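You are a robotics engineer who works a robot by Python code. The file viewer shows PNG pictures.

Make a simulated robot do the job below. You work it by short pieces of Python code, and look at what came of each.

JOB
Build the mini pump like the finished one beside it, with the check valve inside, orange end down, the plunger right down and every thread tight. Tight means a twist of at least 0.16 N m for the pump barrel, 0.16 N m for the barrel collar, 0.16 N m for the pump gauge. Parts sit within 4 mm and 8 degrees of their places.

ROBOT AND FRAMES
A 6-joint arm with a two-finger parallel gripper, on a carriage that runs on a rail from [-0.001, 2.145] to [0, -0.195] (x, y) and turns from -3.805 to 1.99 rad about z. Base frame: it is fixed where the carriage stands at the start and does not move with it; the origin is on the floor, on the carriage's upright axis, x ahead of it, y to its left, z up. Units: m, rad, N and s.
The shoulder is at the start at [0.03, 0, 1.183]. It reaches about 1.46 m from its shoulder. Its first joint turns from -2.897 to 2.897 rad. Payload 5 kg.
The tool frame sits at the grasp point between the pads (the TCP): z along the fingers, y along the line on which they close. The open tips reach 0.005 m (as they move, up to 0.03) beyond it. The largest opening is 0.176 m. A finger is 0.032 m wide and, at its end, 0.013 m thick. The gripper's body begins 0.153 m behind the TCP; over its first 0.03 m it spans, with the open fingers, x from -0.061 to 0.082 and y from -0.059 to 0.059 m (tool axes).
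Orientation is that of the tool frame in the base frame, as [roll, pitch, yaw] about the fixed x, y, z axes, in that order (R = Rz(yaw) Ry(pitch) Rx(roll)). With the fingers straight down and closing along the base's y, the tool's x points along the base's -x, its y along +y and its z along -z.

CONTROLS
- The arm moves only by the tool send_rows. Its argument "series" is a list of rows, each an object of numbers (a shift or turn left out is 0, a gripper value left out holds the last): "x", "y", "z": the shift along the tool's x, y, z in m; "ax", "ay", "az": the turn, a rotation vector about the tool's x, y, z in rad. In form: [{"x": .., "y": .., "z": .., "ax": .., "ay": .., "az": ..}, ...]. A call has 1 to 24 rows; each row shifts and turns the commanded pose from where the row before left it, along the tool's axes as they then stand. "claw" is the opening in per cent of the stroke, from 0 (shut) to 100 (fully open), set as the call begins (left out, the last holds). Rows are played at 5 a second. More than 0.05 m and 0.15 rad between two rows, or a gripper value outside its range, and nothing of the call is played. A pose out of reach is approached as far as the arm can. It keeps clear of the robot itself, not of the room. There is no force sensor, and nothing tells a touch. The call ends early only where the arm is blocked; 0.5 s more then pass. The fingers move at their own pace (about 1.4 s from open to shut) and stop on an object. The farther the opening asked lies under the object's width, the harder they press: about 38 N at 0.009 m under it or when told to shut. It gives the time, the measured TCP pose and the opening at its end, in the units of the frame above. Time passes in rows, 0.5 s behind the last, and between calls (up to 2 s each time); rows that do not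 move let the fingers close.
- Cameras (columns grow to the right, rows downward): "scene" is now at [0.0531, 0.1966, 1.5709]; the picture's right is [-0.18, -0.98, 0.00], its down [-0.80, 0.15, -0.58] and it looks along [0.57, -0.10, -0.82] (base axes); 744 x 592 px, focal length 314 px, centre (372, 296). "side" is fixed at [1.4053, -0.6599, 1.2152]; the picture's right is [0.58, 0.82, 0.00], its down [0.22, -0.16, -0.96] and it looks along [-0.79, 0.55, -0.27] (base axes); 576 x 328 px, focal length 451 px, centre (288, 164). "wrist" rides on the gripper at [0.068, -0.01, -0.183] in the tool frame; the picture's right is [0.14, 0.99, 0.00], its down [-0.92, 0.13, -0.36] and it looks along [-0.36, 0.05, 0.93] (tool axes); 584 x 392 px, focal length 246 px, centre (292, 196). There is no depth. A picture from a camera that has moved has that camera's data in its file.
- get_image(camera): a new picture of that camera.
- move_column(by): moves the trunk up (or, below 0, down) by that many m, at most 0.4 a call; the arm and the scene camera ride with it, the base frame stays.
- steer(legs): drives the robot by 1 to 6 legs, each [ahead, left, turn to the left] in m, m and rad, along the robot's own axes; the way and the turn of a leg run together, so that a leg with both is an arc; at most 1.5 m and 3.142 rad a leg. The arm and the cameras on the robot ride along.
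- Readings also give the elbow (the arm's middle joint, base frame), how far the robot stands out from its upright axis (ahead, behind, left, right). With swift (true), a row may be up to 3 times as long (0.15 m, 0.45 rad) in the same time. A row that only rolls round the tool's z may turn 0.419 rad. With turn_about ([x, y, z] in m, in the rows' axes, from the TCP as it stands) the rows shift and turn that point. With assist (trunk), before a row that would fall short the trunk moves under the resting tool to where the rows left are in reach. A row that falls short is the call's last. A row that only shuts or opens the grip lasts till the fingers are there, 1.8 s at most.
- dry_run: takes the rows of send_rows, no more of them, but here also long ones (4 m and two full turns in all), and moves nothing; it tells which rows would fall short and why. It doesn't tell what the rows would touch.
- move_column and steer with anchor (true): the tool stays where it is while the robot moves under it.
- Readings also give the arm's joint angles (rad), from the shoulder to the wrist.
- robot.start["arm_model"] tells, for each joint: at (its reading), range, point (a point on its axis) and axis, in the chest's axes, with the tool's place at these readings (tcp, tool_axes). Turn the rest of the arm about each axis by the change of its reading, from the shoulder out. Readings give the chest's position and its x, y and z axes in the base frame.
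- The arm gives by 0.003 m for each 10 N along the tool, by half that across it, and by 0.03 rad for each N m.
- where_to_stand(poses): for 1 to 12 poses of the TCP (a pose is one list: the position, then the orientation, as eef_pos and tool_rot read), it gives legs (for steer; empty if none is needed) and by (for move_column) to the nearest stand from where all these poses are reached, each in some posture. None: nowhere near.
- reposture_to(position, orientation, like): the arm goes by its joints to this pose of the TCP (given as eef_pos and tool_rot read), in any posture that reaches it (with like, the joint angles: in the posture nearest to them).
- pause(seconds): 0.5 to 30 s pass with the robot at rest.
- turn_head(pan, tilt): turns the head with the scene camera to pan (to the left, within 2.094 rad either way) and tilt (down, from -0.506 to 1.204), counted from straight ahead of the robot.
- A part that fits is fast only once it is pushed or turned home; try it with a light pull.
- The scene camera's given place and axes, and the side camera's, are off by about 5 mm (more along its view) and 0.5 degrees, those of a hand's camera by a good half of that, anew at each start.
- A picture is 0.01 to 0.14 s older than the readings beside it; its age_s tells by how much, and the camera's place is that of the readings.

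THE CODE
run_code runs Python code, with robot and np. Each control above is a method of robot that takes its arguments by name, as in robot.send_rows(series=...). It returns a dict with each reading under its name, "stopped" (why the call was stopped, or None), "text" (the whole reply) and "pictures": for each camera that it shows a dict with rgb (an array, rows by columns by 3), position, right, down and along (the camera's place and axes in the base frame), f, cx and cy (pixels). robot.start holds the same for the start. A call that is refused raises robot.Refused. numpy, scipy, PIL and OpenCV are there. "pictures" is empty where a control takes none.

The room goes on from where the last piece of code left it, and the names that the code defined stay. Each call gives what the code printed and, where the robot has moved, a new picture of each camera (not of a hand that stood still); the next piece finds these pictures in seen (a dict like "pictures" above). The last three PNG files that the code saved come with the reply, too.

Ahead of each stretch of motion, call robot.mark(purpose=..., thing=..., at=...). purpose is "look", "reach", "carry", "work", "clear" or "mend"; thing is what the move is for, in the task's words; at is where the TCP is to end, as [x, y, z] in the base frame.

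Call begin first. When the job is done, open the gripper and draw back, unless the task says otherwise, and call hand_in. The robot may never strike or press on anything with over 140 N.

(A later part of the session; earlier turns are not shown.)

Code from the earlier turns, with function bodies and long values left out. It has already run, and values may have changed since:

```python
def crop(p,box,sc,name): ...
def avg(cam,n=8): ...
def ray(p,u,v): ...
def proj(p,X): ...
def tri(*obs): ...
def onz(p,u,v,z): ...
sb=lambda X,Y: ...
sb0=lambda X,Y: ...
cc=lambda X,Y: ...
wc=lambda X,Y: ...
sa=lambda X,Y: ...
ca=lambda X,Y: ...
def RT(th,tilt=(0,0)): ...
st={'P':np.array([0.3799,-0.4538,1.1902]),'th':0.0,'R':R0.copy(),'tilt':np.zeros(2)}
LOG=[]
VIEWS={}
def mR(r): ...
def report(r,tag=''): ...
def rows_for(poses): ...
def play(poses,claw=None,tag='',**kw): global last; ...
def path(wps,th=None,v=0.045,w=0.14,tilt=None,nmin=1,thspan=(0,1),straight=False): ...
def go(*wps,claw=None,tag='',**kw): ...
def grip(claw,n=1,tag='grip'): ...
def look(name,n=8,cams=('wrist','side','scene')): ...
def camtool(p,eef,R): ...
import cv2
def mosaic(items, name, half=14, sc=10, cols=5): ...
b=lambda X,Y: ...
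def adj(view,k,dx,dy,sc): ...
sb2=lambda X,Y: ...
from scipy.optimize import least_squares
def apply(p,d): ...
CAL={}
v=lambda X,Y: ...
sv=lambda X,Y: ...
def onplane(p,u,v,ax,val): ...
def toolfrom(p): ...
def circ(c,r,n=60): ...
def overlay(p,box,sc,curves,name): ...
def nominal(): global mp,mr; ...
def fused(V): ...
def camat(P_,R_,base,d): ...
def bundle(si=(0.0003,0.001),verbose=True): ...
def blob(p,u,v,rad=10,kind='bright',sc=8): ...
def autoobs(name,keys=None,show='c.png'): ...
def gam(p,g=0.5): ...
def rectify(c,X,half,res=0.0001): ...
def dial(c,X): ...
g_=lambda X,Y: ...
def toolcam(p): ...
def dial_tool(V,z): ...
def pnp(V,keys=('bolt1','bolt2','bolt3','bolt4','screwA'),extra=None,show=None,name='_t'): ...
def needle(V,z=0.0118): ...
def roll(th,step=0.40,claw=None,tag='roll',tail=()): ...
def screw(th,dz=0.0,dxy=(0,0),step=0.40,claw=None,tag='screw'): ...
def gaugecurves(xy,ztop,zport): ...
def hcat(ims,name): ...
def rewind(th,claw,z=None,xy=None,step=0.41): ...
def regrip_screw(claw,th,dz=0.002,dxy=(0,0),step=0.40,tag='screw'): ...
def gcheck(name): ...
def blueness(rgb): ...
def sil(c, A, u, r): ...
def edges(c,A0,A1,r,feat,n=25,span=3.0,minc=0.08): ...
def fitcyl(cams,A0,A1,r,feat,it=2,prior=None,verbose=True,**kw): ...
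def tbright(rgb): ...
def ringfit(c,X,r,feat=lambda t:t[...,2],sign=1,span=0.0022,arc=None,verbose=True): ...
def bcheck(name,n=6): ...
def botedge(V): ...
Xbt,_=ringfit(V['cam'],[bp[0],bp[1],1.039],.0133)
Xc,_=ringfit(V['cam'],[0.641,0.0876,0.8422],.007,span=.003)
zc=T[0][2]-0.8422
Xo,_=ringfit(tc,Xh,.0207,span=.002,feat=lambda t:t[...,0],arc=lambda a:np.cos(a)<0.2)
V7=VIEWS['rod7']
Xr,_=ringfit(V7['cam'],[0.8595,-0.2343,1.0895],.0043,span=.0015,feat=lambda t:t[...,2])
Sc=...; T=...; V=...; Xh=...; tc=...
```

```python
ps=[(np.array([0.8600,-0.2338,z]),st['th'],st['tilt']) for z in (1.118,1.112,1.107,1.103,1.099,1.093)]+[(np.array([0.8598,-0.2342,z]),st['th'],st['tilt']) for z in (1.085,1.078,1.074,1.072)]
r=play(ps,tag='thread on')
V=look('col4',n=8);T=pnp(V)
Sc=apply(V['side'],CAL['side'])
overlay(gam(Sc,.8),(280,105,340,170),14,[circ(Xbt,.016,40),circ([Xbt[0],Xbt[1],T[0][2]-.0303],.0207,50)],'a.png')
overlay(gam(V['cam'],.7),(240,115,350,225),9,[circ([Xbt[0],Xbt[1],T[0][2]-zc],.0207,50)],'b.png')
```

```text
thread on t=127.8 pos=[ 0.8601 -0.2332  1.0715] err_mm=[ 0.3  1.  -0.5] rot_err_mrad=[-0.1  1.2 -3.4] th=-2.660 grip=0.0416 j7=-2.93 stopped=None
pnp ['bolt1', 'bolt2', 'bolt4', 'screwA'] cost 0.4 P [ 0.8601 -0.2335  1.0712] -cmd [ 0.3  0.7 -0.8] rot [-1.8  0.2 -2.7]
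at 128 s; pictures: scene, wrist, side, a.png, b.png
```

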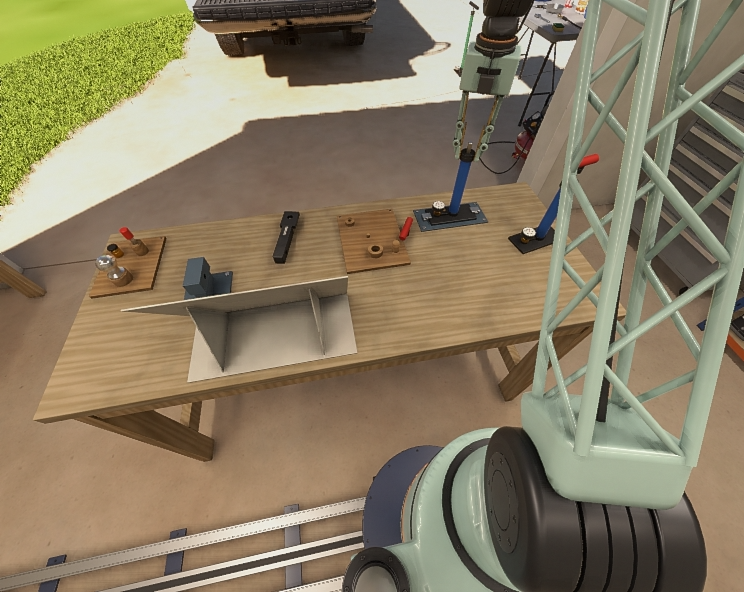

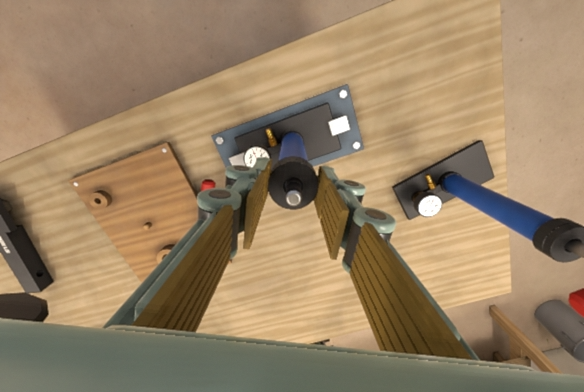

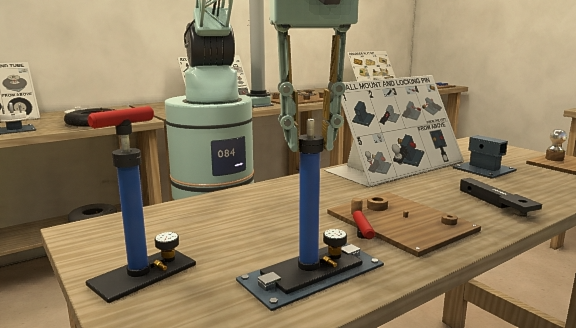

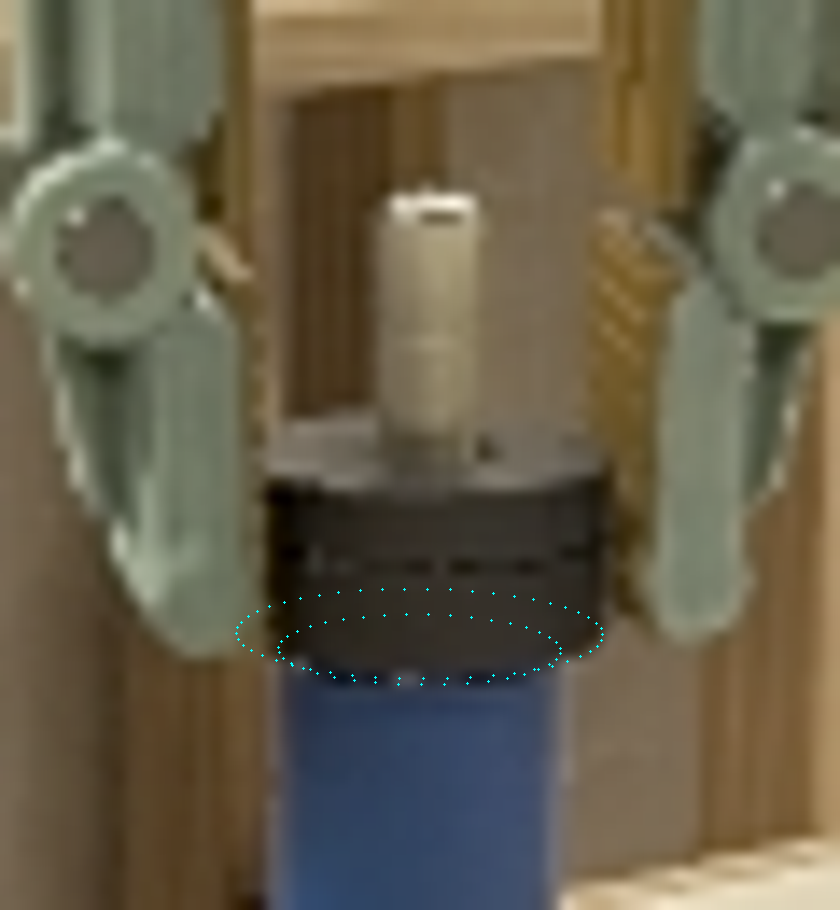

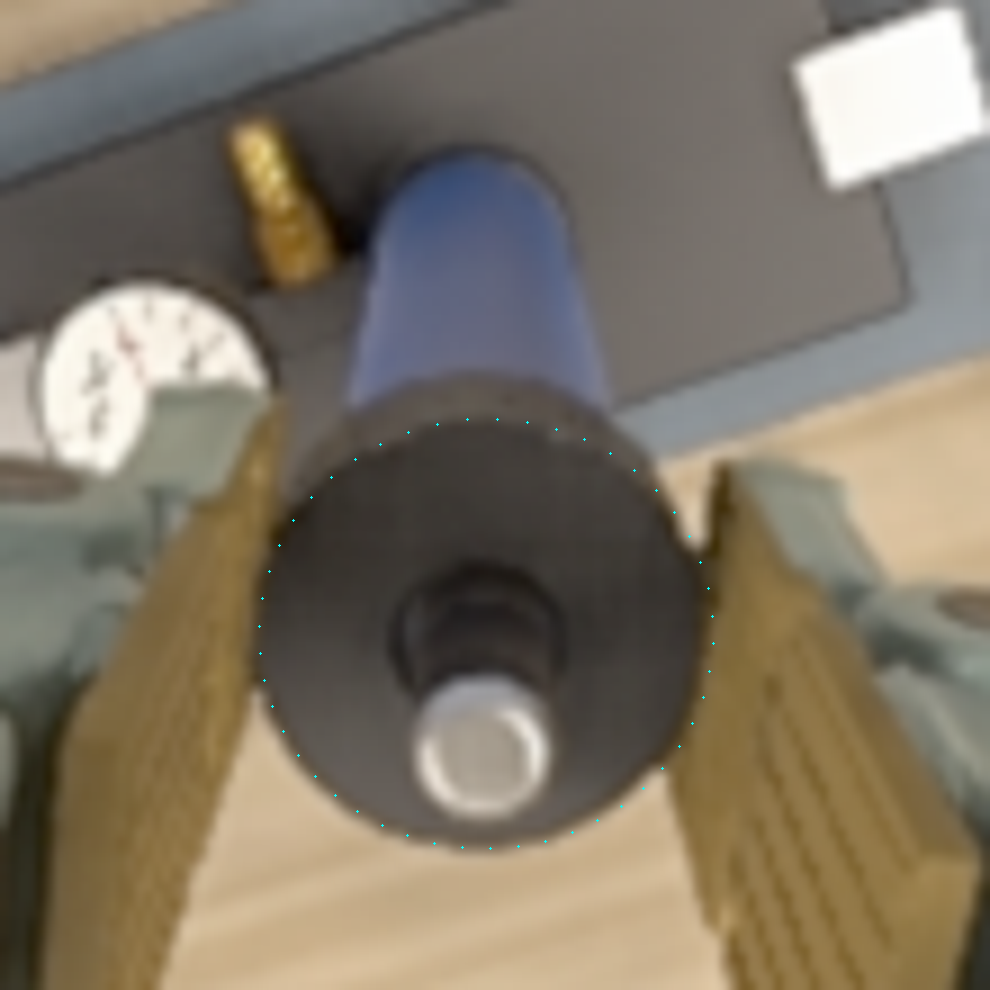

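```python
S0c=CAL['cams']['side']
fxy=np.array([0.7010,-0.4752])
overlay(gam(S0c,.7),(82,100,162,176),15,[circ([*fxy,1.0435],.0207,40),circ([*fxy,1.0235],.0207,40),circ([*fxy,1.073],.0115,30),circ([*fxy,1.0845],.006,20)],'c.png')
def ccheck(name,n=6):
    V=look(name,n=n,cams=('wrist','side'));T=pnp(V);Sc=apply(V['side'],CAL['side'])
    tc=toolcam(V['wrist']);Xh,_=ringfit(tc,[0,0,zc],.0207,span=.002,feat=lambda t:t[...,0],arc=lambda a:np.cos(a)<-0.3)
    overlay(gam(Sc,.8),(280,110,340,175),12,[circ([Xbt[0],Xbt[1],1.0285],.0207,50)],'a.png')
    print(np.round(tbright(V['side']['rgb'])[150:166,306:314].mean(1)*255).astype(int));return V
r=go([0.8593,-0.2349,1.070],[0.8593,-0.2349,1.0635],v=0.003,tag='onto barrel')
V=ccheck('col5')
```

```text
onto barrel t=128.8 pos=[ 0.8604 -0.2334  1.063 ] err_mm=[ 1.1  1.5 -0.5] rot_err_mrad=[-0.1  1.2 -3.4] th=-2.660 grip=0.0416 j7=-2.93 stopped=None
pnp ['bolt1', 'bolt2', 'bolt4', 'screwA'] cost 0.5 P [ 0.8601 -0.2341  1.0632] -cmd [ 0.8  0.8 -0.3] rot [-1.2  0.3 -2.6]
ring [-0.0006  0.0001  0.0101] r 20.54 n 28 mad 0.06
[-8 -8 -8 -8 -8 -8 -6  4 17 28 33 35 38 40 41 41]
at 129 s; pictures: scene, wrist, side, c.png, a.png
```

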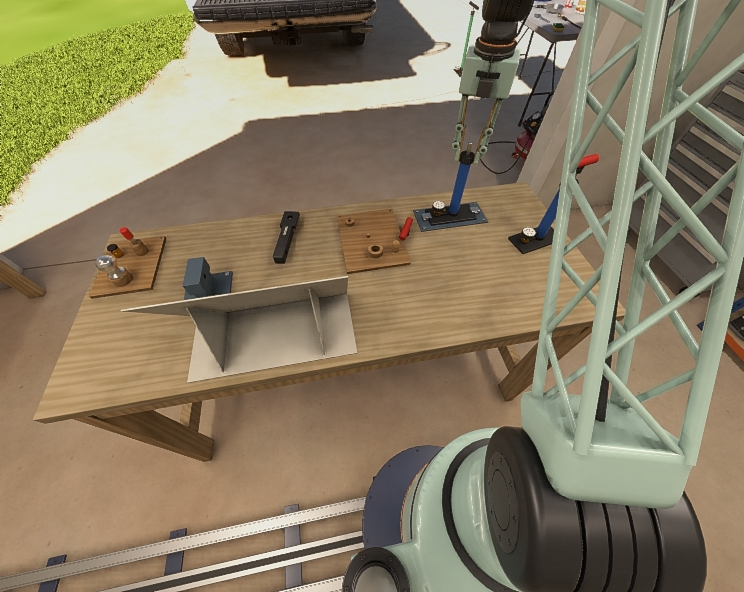

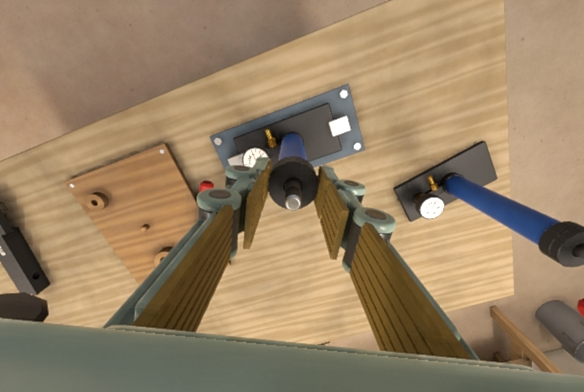

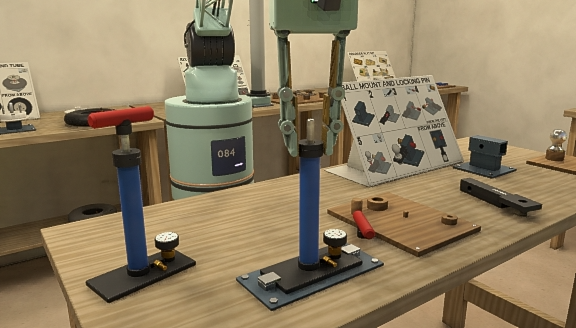

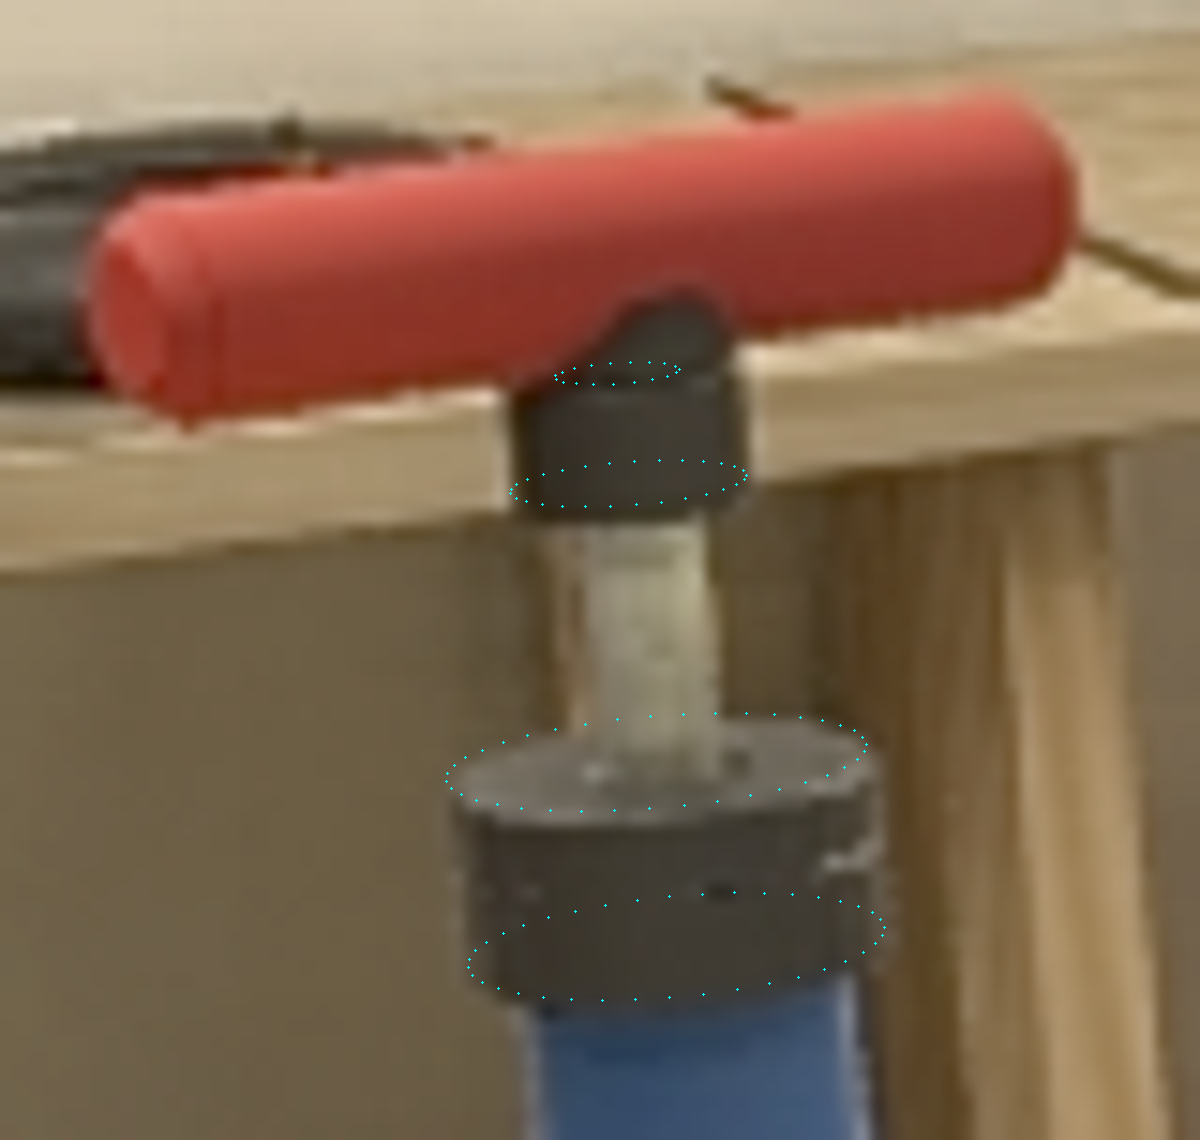

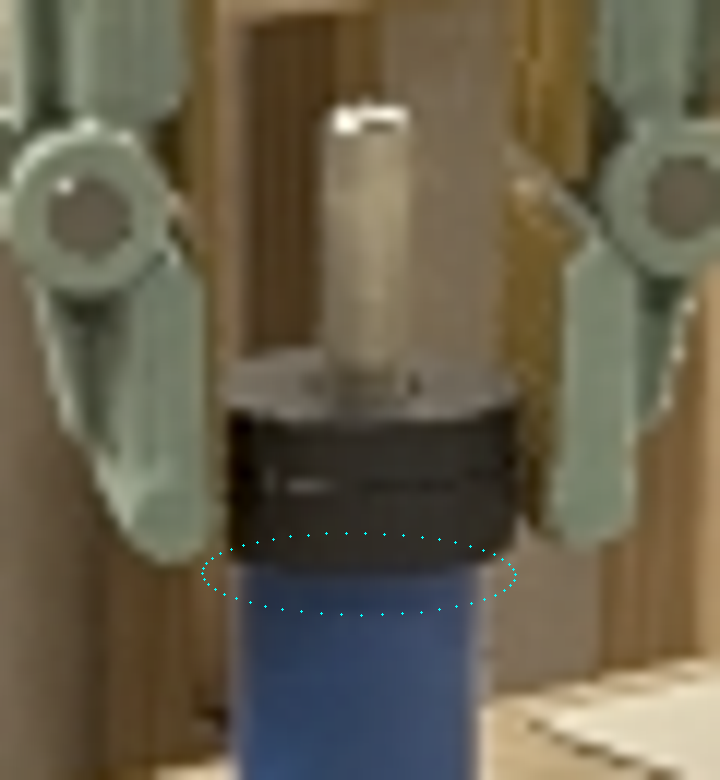

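```python
r=go([0.8593,-0.2347,1.0598],v=0.002,tag='seat')
V=ccheck('col6',n=4)
if V['T'][0][2]-st['P'][2]>0.0008:
    robot.mark(purpose='work',thing='barrel collar',at=[0.8595,-0.2343,1.058])
    r=screw(3.21,dz=0.0008,dxy=(0.0002,0.0002))
    V=ccheck('col7',n=4)
```

```text
seat t=129.7 pos=[ 0.8594 -0.235   1.0622] err_mm=[ 0.1 -0.3  2.4] rot_err_mrad=[-2.4 -3.3 -1.4] th=-2.660 grip=0.0416 j7=-2.932 stopped=None
pnp ['bolt1', 'bolt2', 'bolt4', 'screwA'] cost 1.1 P [ 0.8605 -0.2344  1.0619] -cmd [1.2 0.3 2.1] rot [-2.  -4.3 -1.8]
ring [-0.0004  0.0002  0.0101] r 20.62 n 28 mad 0.08
[-8 -8 -8 -8 -8 -8 -8 -7  1 12 23 28 32 36 39 40]
screw t=134.1 pos=[ 0.86   -0.2339  1.0599] err_mm=[0.5 0.6 0.9] rot_err_mrad=[ 0.4 -3.  -2.6] th=3.210 grip=0.0416 j7=2.937 stopped=None
pnp ['bolt1', 'bolt2', 'bolt3', 'bolt4', 'screwA'] cost 1.1 P [ 0.8602 -0.2341  1.0606] -cmd [0.7 0.4 1.6] rot [ 0.8 -3.  -3.2]
ring [-0.0003  0.0002  0.0101] r 20.66 n 28 mad 0.08
[-5 -6 -6 -7 -7 -7 -7 -7 -5  3 15 25 30 33 35 37]
at 134 s; pictures: scene, wrist, side, a.png
```

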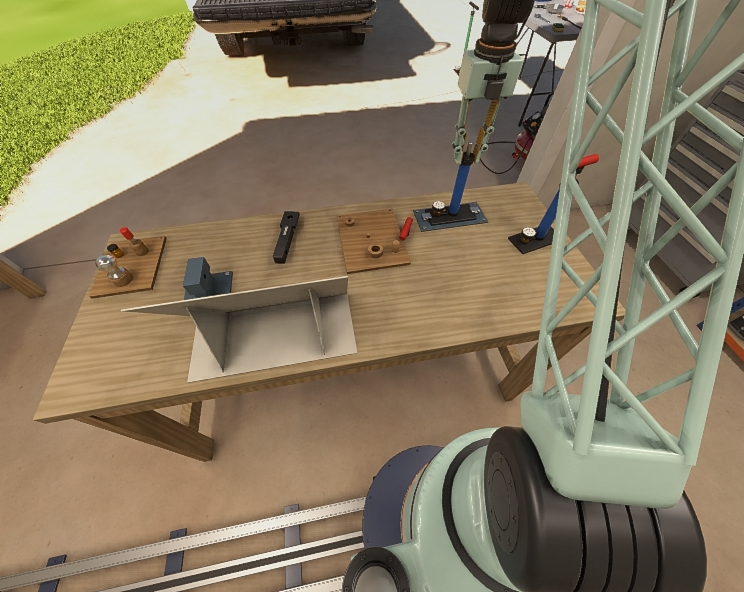

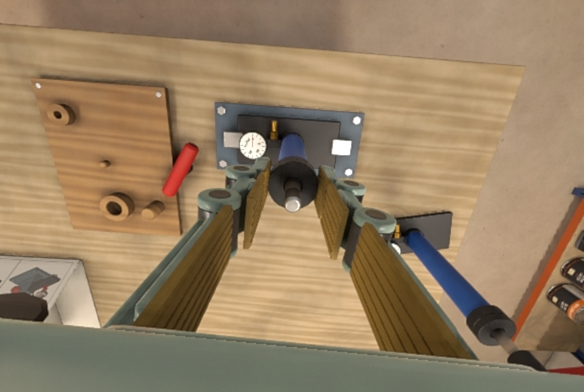

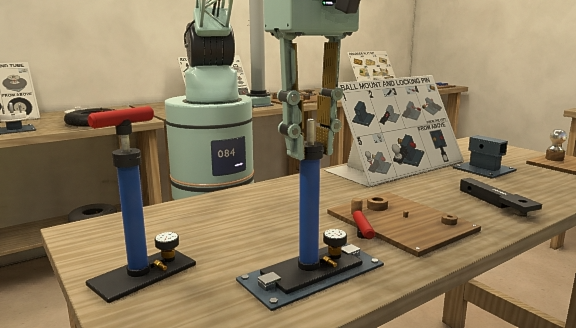

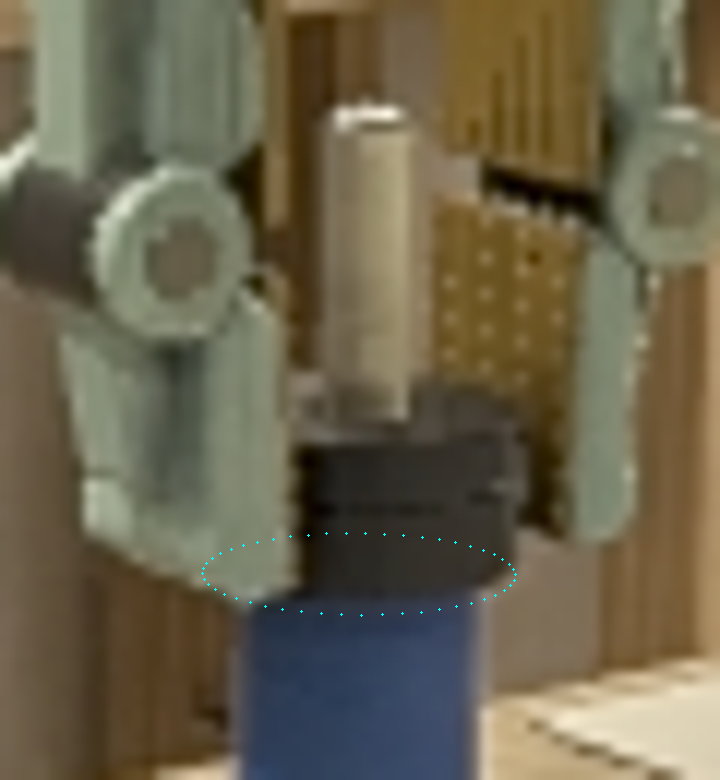

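```python
r=rewind(-2.66,30,z=1.0600,xy=[0.8596,-0.2346])
r=regrip_screw(19.5,3.21,dz=0.002)
V=ccheck('col8',n=4)
```

```text
rewind t=138.9 pos=[ 0.8597 -0.234   1.0595] err_mm=[ 0.1  0.6 -0.5] rot_err_mrad=[ 0.5 -0.3  1.6] th=-2.660 grip=0.0527 j7=-2.937 stopped=None
screw t=144.1 pos=[ 0.8604 -0.2342  1.0576] err_mm=[ 0.8  0.4 -0.4] rot_err_mrad=[-0.3  2.  -2.6] th=3.210 grip=0.0416 j7=2.937 stopped=None
pnp ['bolt1', 'bolt2', 'bolt3', 'bolt4', 'screwA'] cost 1.1 P [ 0.8601 -0.234   1.0579] -cmd [ 0.5  0.6 -0.1] rot [-0.1  2.5 -3. ]
ring [-0.0005  0.0002  0.0101] r 20.75 n 27 mad 0.07
[-5 -6 -5 -5 -6 -6 -6 -6 -6 -3  5 18 26 30 33 36]
at 144 s; pictures: scene, wrist, side, a.png
```

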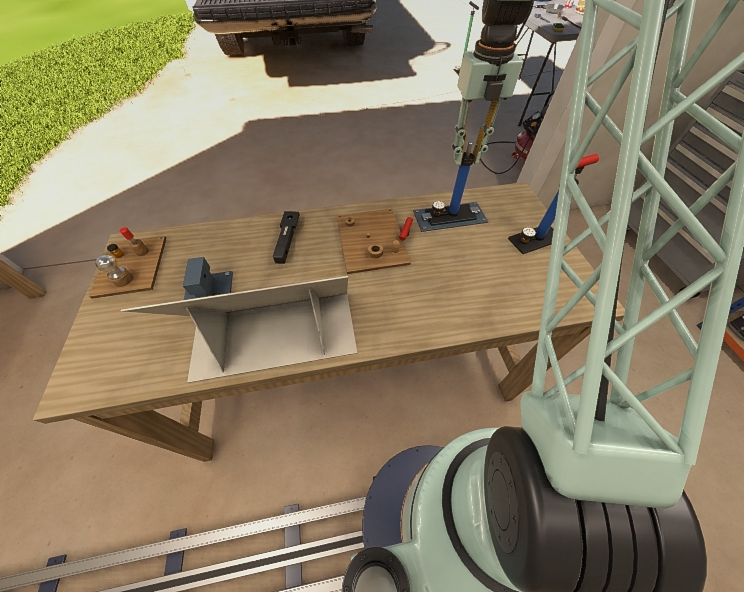

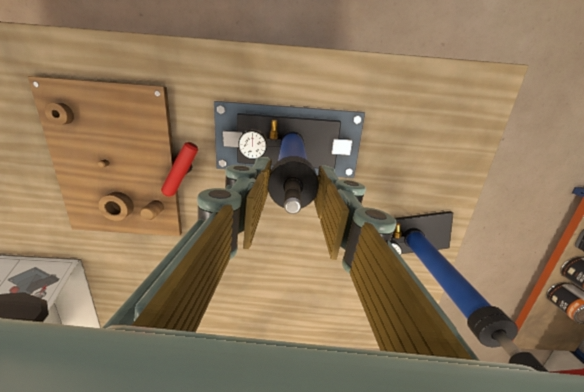

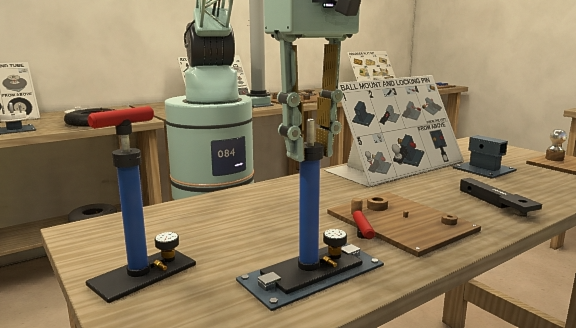

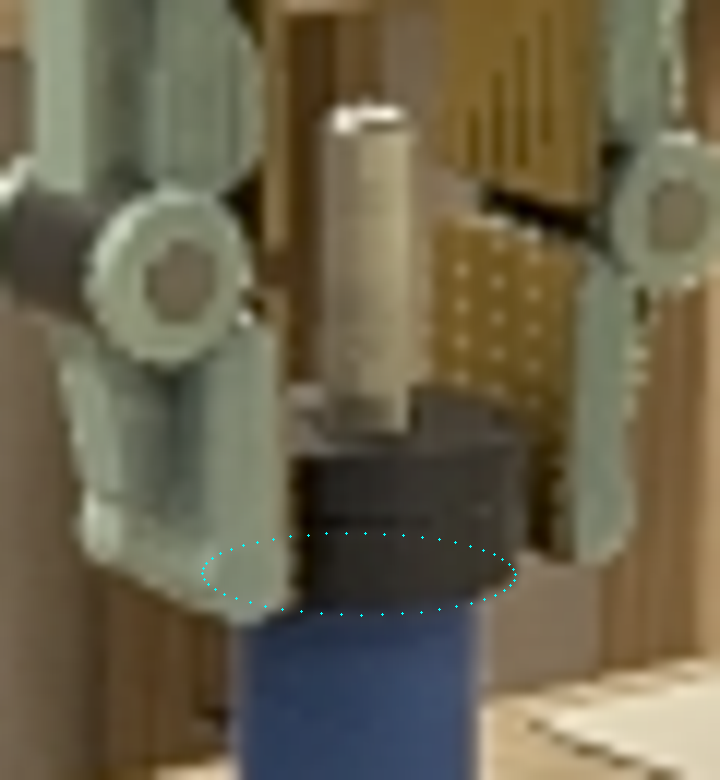

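```python
r=rewind(-2.66,30,z=1.0580,xy=[0.8595,-0.2346])
r=regrip_screw(19.5,3.21,dz=0.0018)
V=ccheck('col9',n=4)
```

```text
rewind t=149.0 pos=[ 0.8599 -0.2333  1.0572] err_mm=[ 0.4  1.3 -0.8] rot_err_mrad=[-3.6  5.2  2.6] th=-2.660 grip=0.0527 j7=-2.932 stopped=None
screw t=154.0 pos=[ 0.8604 -0.234   1.0573] err_mm=[0.9 0.6 1.1] rot_err_mrad=[-1.4  2.1 -5.6] th=3.210 grip=0.042 j7=2.941 stopped=None
pnp ['bolt1', 'bolt2', 'bolt3', 'bolt4', 'screwA'] cost 0.7 P [ 0.8599 -0.234   1.0562] -cmd [ 0.4  0.6 -0. ] rot [-1.4  3.2 -4.6]
ring [-0.0005  0.0003  0.0101] r 20.86 n 23 mad 0.07
[ -8  -8  -9  -9 -10  -9  -9  -9  -9  -8  -6   2  13  21  24  25]
at 154 s; pictures: scene, wrist, side, a.png
```

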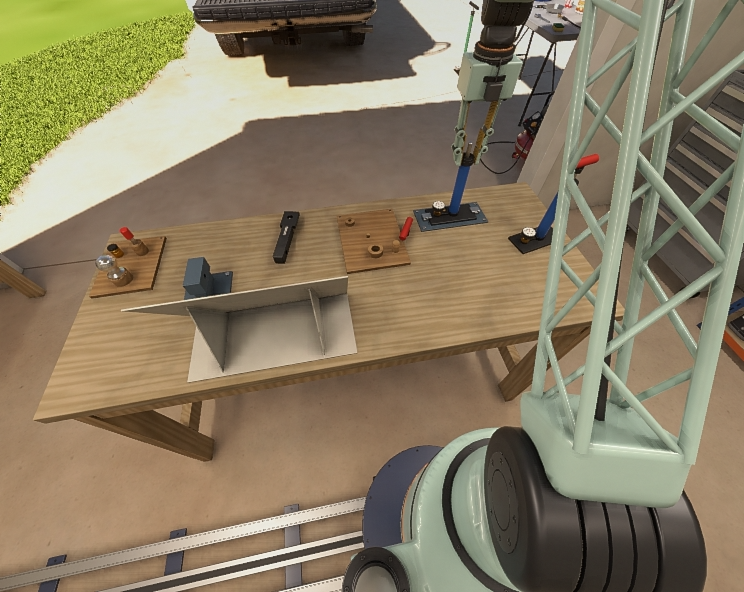

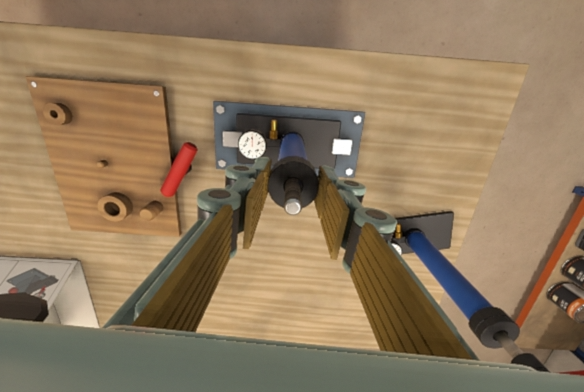

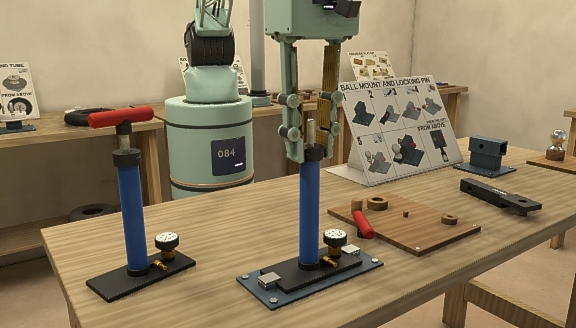

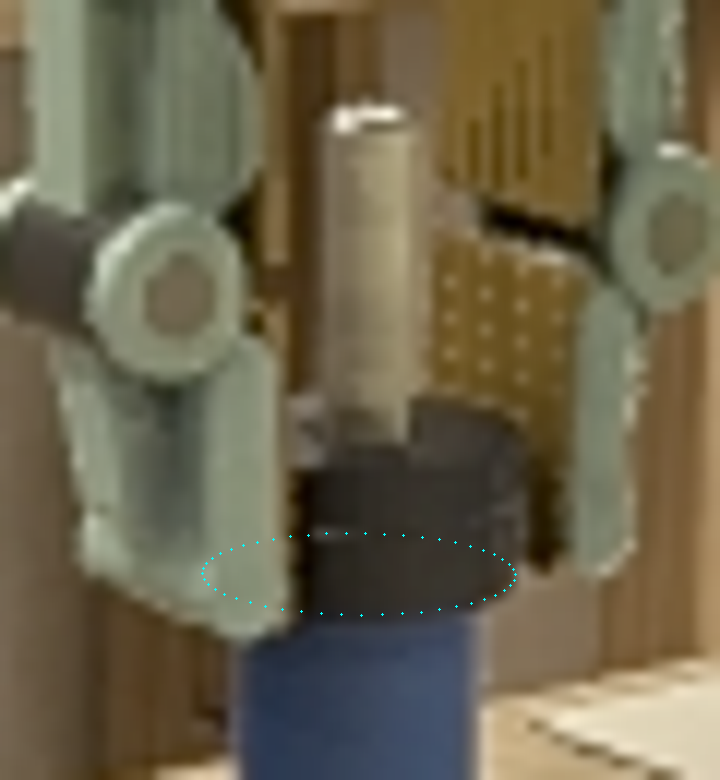

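```python
r=rewind(-0.4,30,z=1.0572,xy=[0.8595,-0.2346])
P=st['P']-[0,0,0.001];tl=st['tilt']
r=play([(st['P'].copy(),-0.4,tl),(P,-0.26,tl)]+[(P,t,tl) for t in (0.1,0.45,0.7,0.85,0.97,1.07,1.15)],claw=18.8,tag='tighten')
V=ccheck('col10',n=4)
```

```text
rewind t=157.3 pos=[ 0.8601 -0.2345  1.056 ] err_mm=[ 0.6  0.1 -1.2] rot_err_mrad=[-0.2 -1.2  2.6] th=-0.400 grip=0.0532 j7=-0.677 stopped=None
tighten t=160.0 pos=[ 0.8595 -0.2322  1.0555] err_mm=[ 0.   2.4 -0.7] rot_err_mrad=[-3.  -0.7  8.4] th=1.150 grip=0.0416 j7=0.869 stopped=None
pnp ['bolt3', 'bolt4', 'screwA'] cost 2.9 P [ 0.859  -0.2316  1.0558] -cmd [-0.5  3.  -0.4] rot [-1.7 -1.5  8.5]
ring [0.0015 0.0007 0.0101] r 22.64 n 19 mad 0.5
[-10  -9  -9  -9  -9 -10 -10  -9  -9  -9  -6   1  12  20  25  27]
at 160 s; pictures: scene, wrist, side, a.png
```

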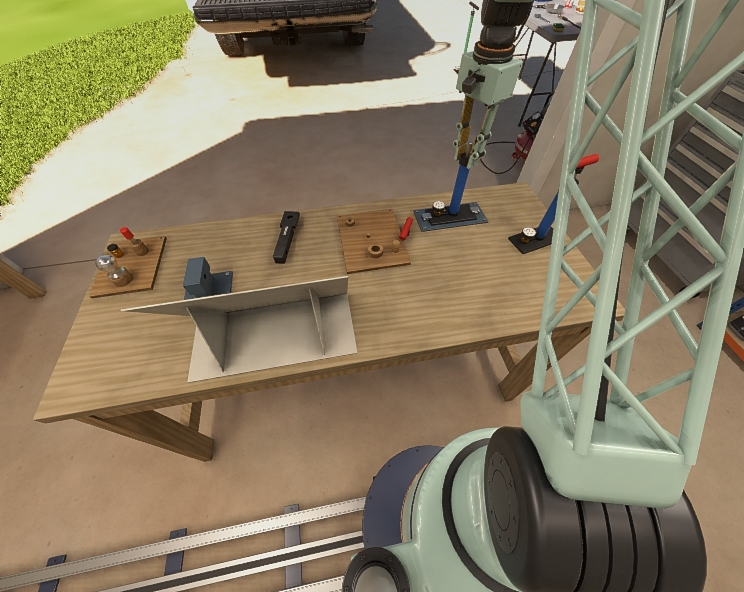

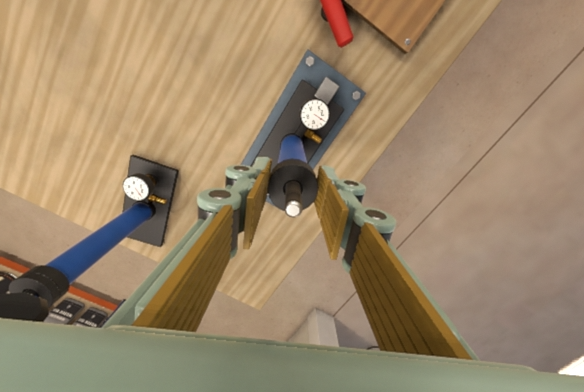

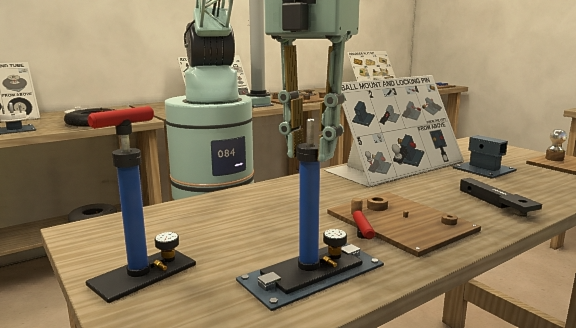

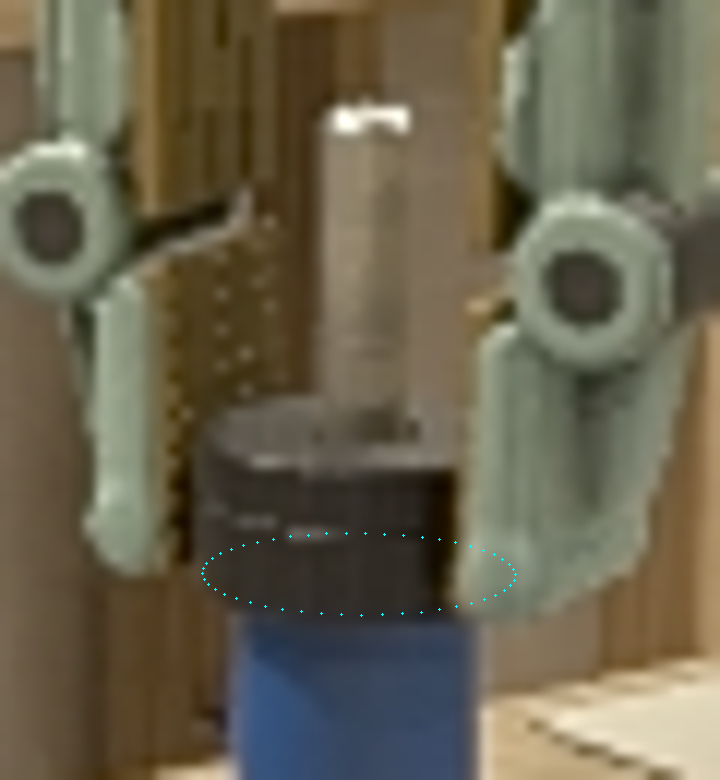

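```python
P=st['P'].copy()
r=play([(P,1.15,tl)]+[(P,t,tl) for t in (1.22,1.29,1.35)],claw=17,tag='tighten')
V=ccheck('col11',n=4)
if LOG[-1][5][2]>0.008:
    robot.mark(purpose='clear',thing='barrel collar',at=[0.8595,-0.2345,1.135])
    r=grip(30,tag='open')
    V=look('col12',n=8);T=pnp(V)
    Xr,_=ringfit(V['cam'],[0.8595,-0.2343,1.0895],.0045,span=.0015,feat=lambda t:t[...,2],sign=-1)
    overlay(gam(V['cam'],.7),(255,150,335,230),11,[circ(Xr,.006,30),circ([Xbt[0],Xbt[1],1.0475],.0207,50)],'b.png')
# handle measurements from earlier views
ims=[overlay(gam(VIEWS['port4']['cam'],.8),(375,10,485,155),5,[],None),overlay(gam(VIEWS['port10']['cam'],.8),(375,125,500,220),5,[],None)]
hcat(ims,'c.png')
```

```text
tighten t=161.2 pos=[ 0.8588 -0.2337  1.0559] err_mm=[-0.7  0.9 -0.3] rot_err_mrad=[ 3.  -4.  10.4] th=1.350 grip=0.0421 j7=1.061 stopped=None
pnp ['bolt3', 'bolt4', 'screwA'] cost 1.1 P [ 0.8589 -0.2332  1.0562] -cmd [-0.6  1.4 -0. ] rot [ 2.8 -4.1 10.6]
ring [-0.0015  0.0001  0.0101] r 21.11 n 26 mad 0.16
[ -9  -9  -9  -9 -10 -10 -10 -10 -10 -10  -8   2  16  27  31  34]
open t=162.1 pos=[ 0.8586 -0.2337  1.0555] err_mm=[-0.9  0.9 -0.7] rot_err_mrad=[ 1.8 -3.3 -3.6] th=1.350 grip=0.0526 j7=1.077 stopped=None
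pnp ['bolt3', 'bolt4', 'screwA'] cost 0.5 P [ 0.8593 -0.2332  1.0563] -cmd [-0.2  1.4  0.1] rot [ 1.9 -3.1 -3.5]
ring [ 0.8597 -0.234   1.0895] r 4.43 n 65 mad 0.12
at 162 s; pictures: scene, wrist, side, a.png, b.png, c.png
```

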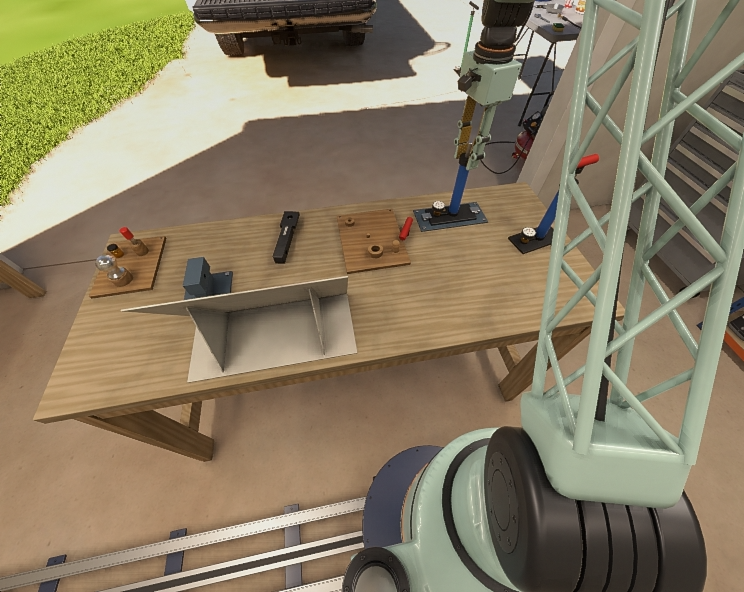

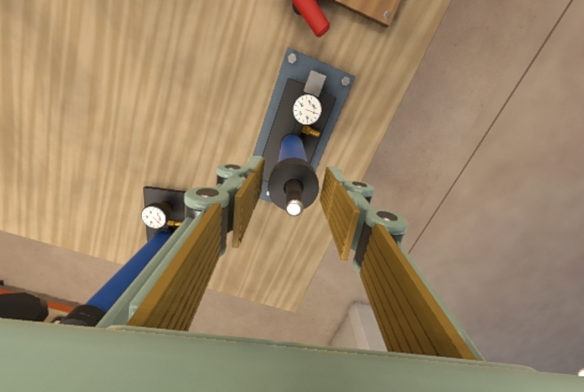

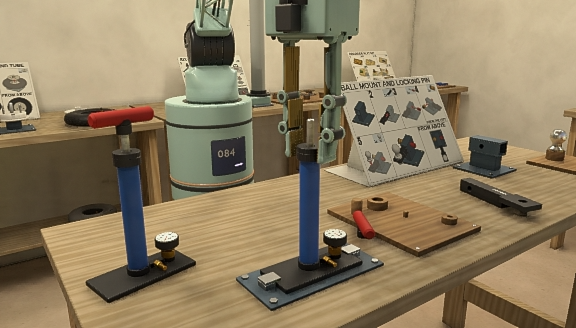

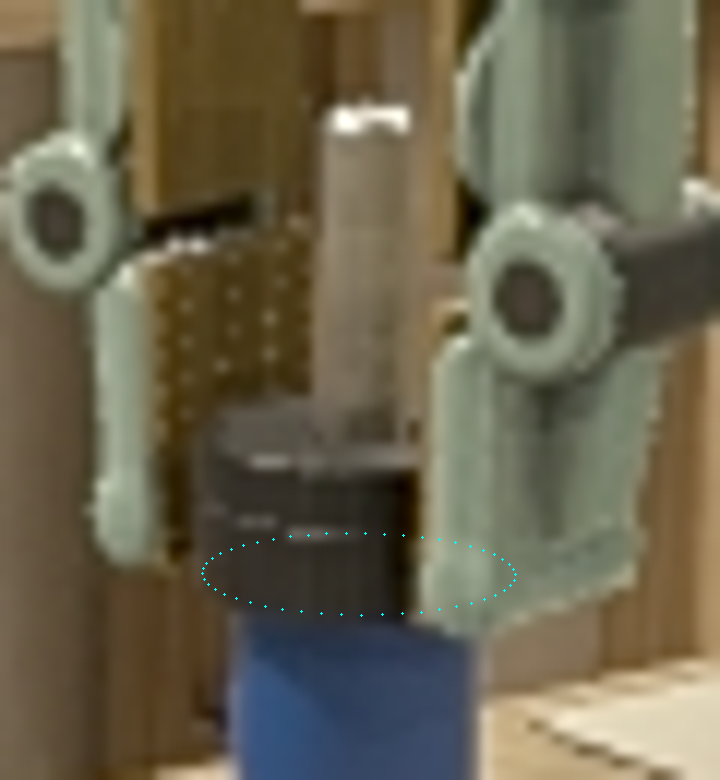

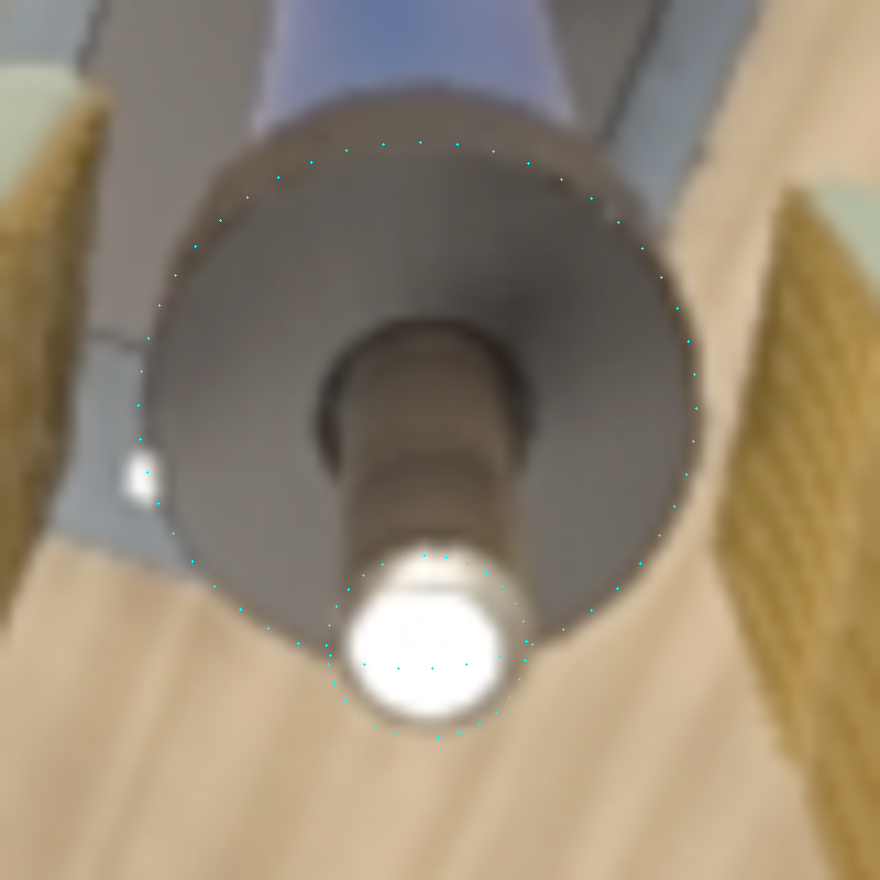

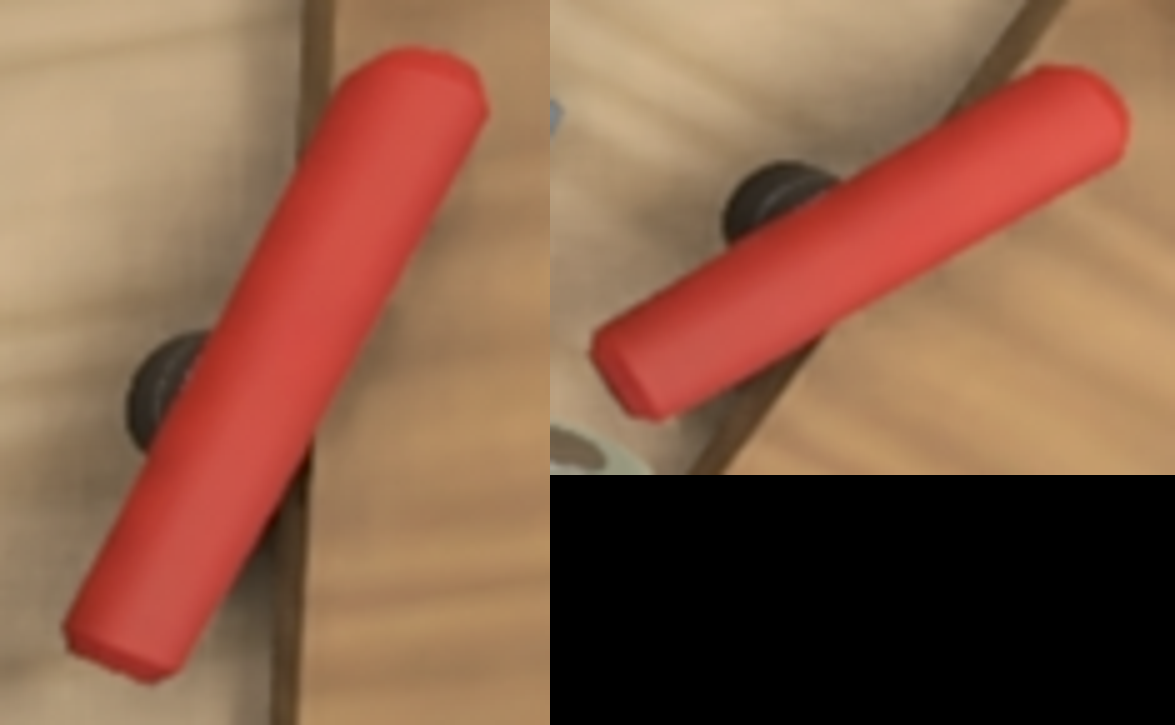

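```python
from scipy.spatial import ConvexHull
def redcontour(c,X,radpx):
    a=c['rgb'].astype(np.float32);F=(a[...,0]-1.55*a[...,1])/(a[...,0]+a[...,1]+20)
    sc=4;Fu=cv2.resize(F,None,fx=sc,fy=sc,interpolation=cv2.INTER_CUBIC);q=proj(c,X)
    hi=np.median(Fu[int(q[1]*sc)-4:int(q[1]*sc)+4,int(q[0]*sc)-4:int(q[0]*sc)+4]);thr=(hi-0.12)/2
    n,lab=cv2.connectedComponents((Fu>thr).astype(np.uint8));m=(lab==lab[int(q[1]*sc),int(q[0]*sc)]).astype(np.uint8)
    cs,_=cv2.findContours(m,cv2.RETR_EXTERNAL,cv2.CHAIN_APPROX_NONE);k=max(cs,key=cv2.contourArea)[:,0][::3]
    k=(k+.5)/sc;H,W=F.shape
    return k[(k[:,0]>2)&(k[:,0]<W-2)&(k[:,1]>2)&(k[:,1]<H-2)]
def barpts(x):
    cx,cy,cz,h,pit,r,L=x;u=np.array([np.cos(h)*np.cos(pit),np.sin(h)*np.cos(pit),np.sin(pit)]);v=np.array([-np.sin(h),np.cos(h),0]);w=np.cross(u,v)
    t=np.linspace(0,2*np.pi,32,endpoint=False);ring=np.outer(np.cos(t),v)+np.outer(np.sin(t),w);ch=0.0028
    return np.concatenate([np.array([cx,cy,cz])+sg*l*u+rr*ring for sg in(-1,1) for l,rr in((L,r-ch),(L-ch,r))])
def fitbar(cams,x0,sig=(1,1,1,10,10,1,1)):
    x0=np.array(x0,float);E=[redcontour(c,x0[:3],0) for c in cams]
    def f(x):
        res=[(x-x0)/np.array(sig)]
        for c,e in zip(cams,E):
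            eq=ConvexHull(proj(c,barpts(x))).equations;res.append((e@eq[:,:2].T+eq[:,2]).max(1)/1.0)
        return np.concatenate(res)
    so=least_squares(f,x0,x_scale=[1e-3]*3+[.02,.02,1e-3,1e-3],loss='cauchy',f_scale=.5)
    print('bar',so.x,'mad px',np.round(np.median(np.abs(so.fun[7:])),2));return so.x
hx=fitbar([VIEWS[k]['cam'] for k in('port4','port7','port10','port5','port8','boss1') if 'cam' in VIEWS[k]]+[CAL['cams']['boss1'],CAL['cams']['base1']],[0.805,-0.051,0.849,-0.5,0,0.012,0.05])
ims=[overlay(gam(VIEWS['port4']['cam'],.8),(375,10,485,155),5,[barpts(hx),circ([hx[0],hx[1],.822],.0115)],None),overlay(gam(apply(VIEWS['col12']['side'],CAL['side']),.8),(340,195,390,250),13,[barpts(hx),circ([hx[0],hx[1],.822],.0115)],None)]
hcat(ims,'c.png')
fx=fitbar([CAL['cams']['side'],CAL['cams']['scene']],[0.701,-0.475,1.099,1.78,0,hx[5],hx[6]])
```

```text
bar [ 0.8047 -0.0528  0.8491 -0.5256  0.0267  0.0114  0.0491] mad px 0.33
bar [ 0.7013 -0.4755  1.097   1.7859 -0.0059  0.0107  0.0493] mad px 0.2
at 162 s; pictures: c.png
```

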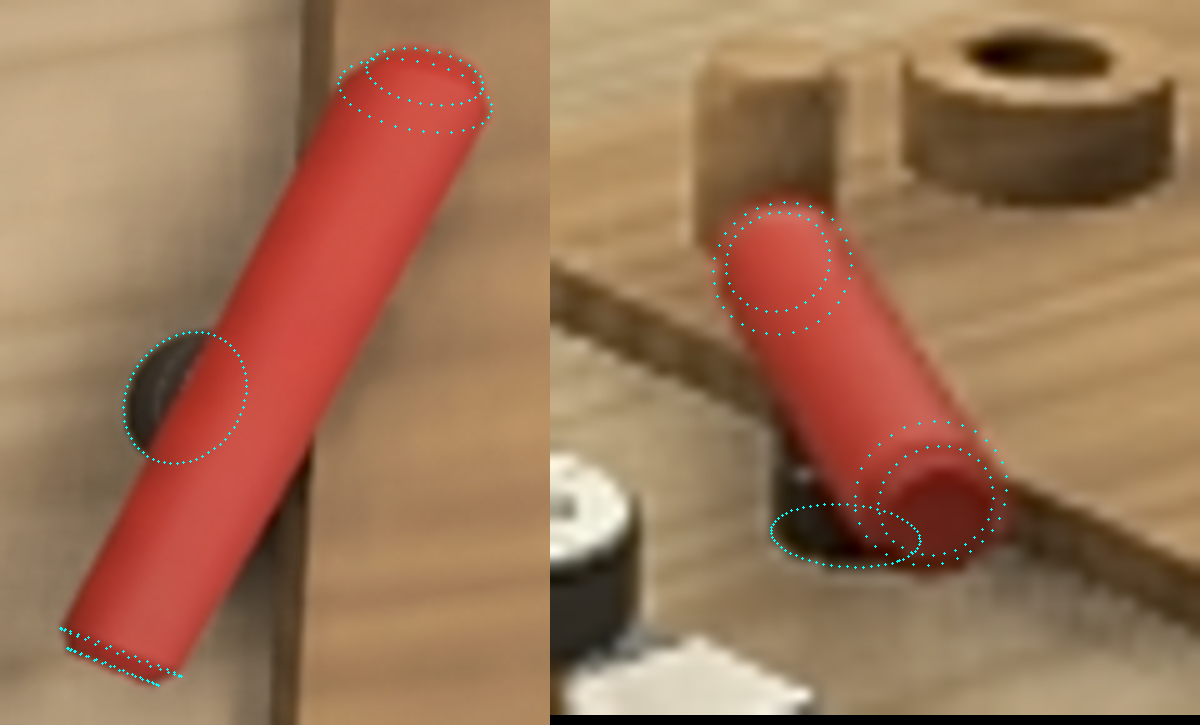

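```python
robot.mark(purpose='reach',thing='handle',at=[0.8047,-0.0528,0.863])
r=go([0.8585,-0.230,1.085],[0.845,-0.175,1.085],[0.812,-0.075,0.97],[0.8047,-0.0528,0.897],th=0.526,thspan=(0.25,0.95),tag='over handle')
V=look('h1');T=pnp(V,keys=('bolt3','bolt4','screwA','screwB','gholder'),show='c.png')
hx2=fitbar([V['cam']],[0.8047,-0.0528,0.848,-0.526,0,0.011,0.0495],sig=(1,1,1e-5,10,1e-4,1,1))
overlay(gam(V['cam'],.7),(240,100,350,240),7,[barpts(hx2),circ([hx2[0],hx2[1],.822],.0115)],'a.png')
```

```text
over handle t=164.8 pos=[ 0.807 -0.053  0.897] err_mm=[ 2.3 -0.2  0. ] rot_err_mrad=[ 1.4 -0.8 -1.6] th=0.526 grip=0.0526 j7=0.463 stopped=None
pnp ['bolt4', 'screwB', 'gholder'] cost 6.0 P [ 0.807  -0.0524  0.8962] -cmd [ 2.3  0.4 -0.8] rot [ 1.2 -0.6 -2.7]
bar [ 0.8045 -0.052   0.848  -0.5249 -0.      0.011   0.0491] mad px 0.2
at 165 s; pictures: scene, wrist, side, c.png, a.png
```

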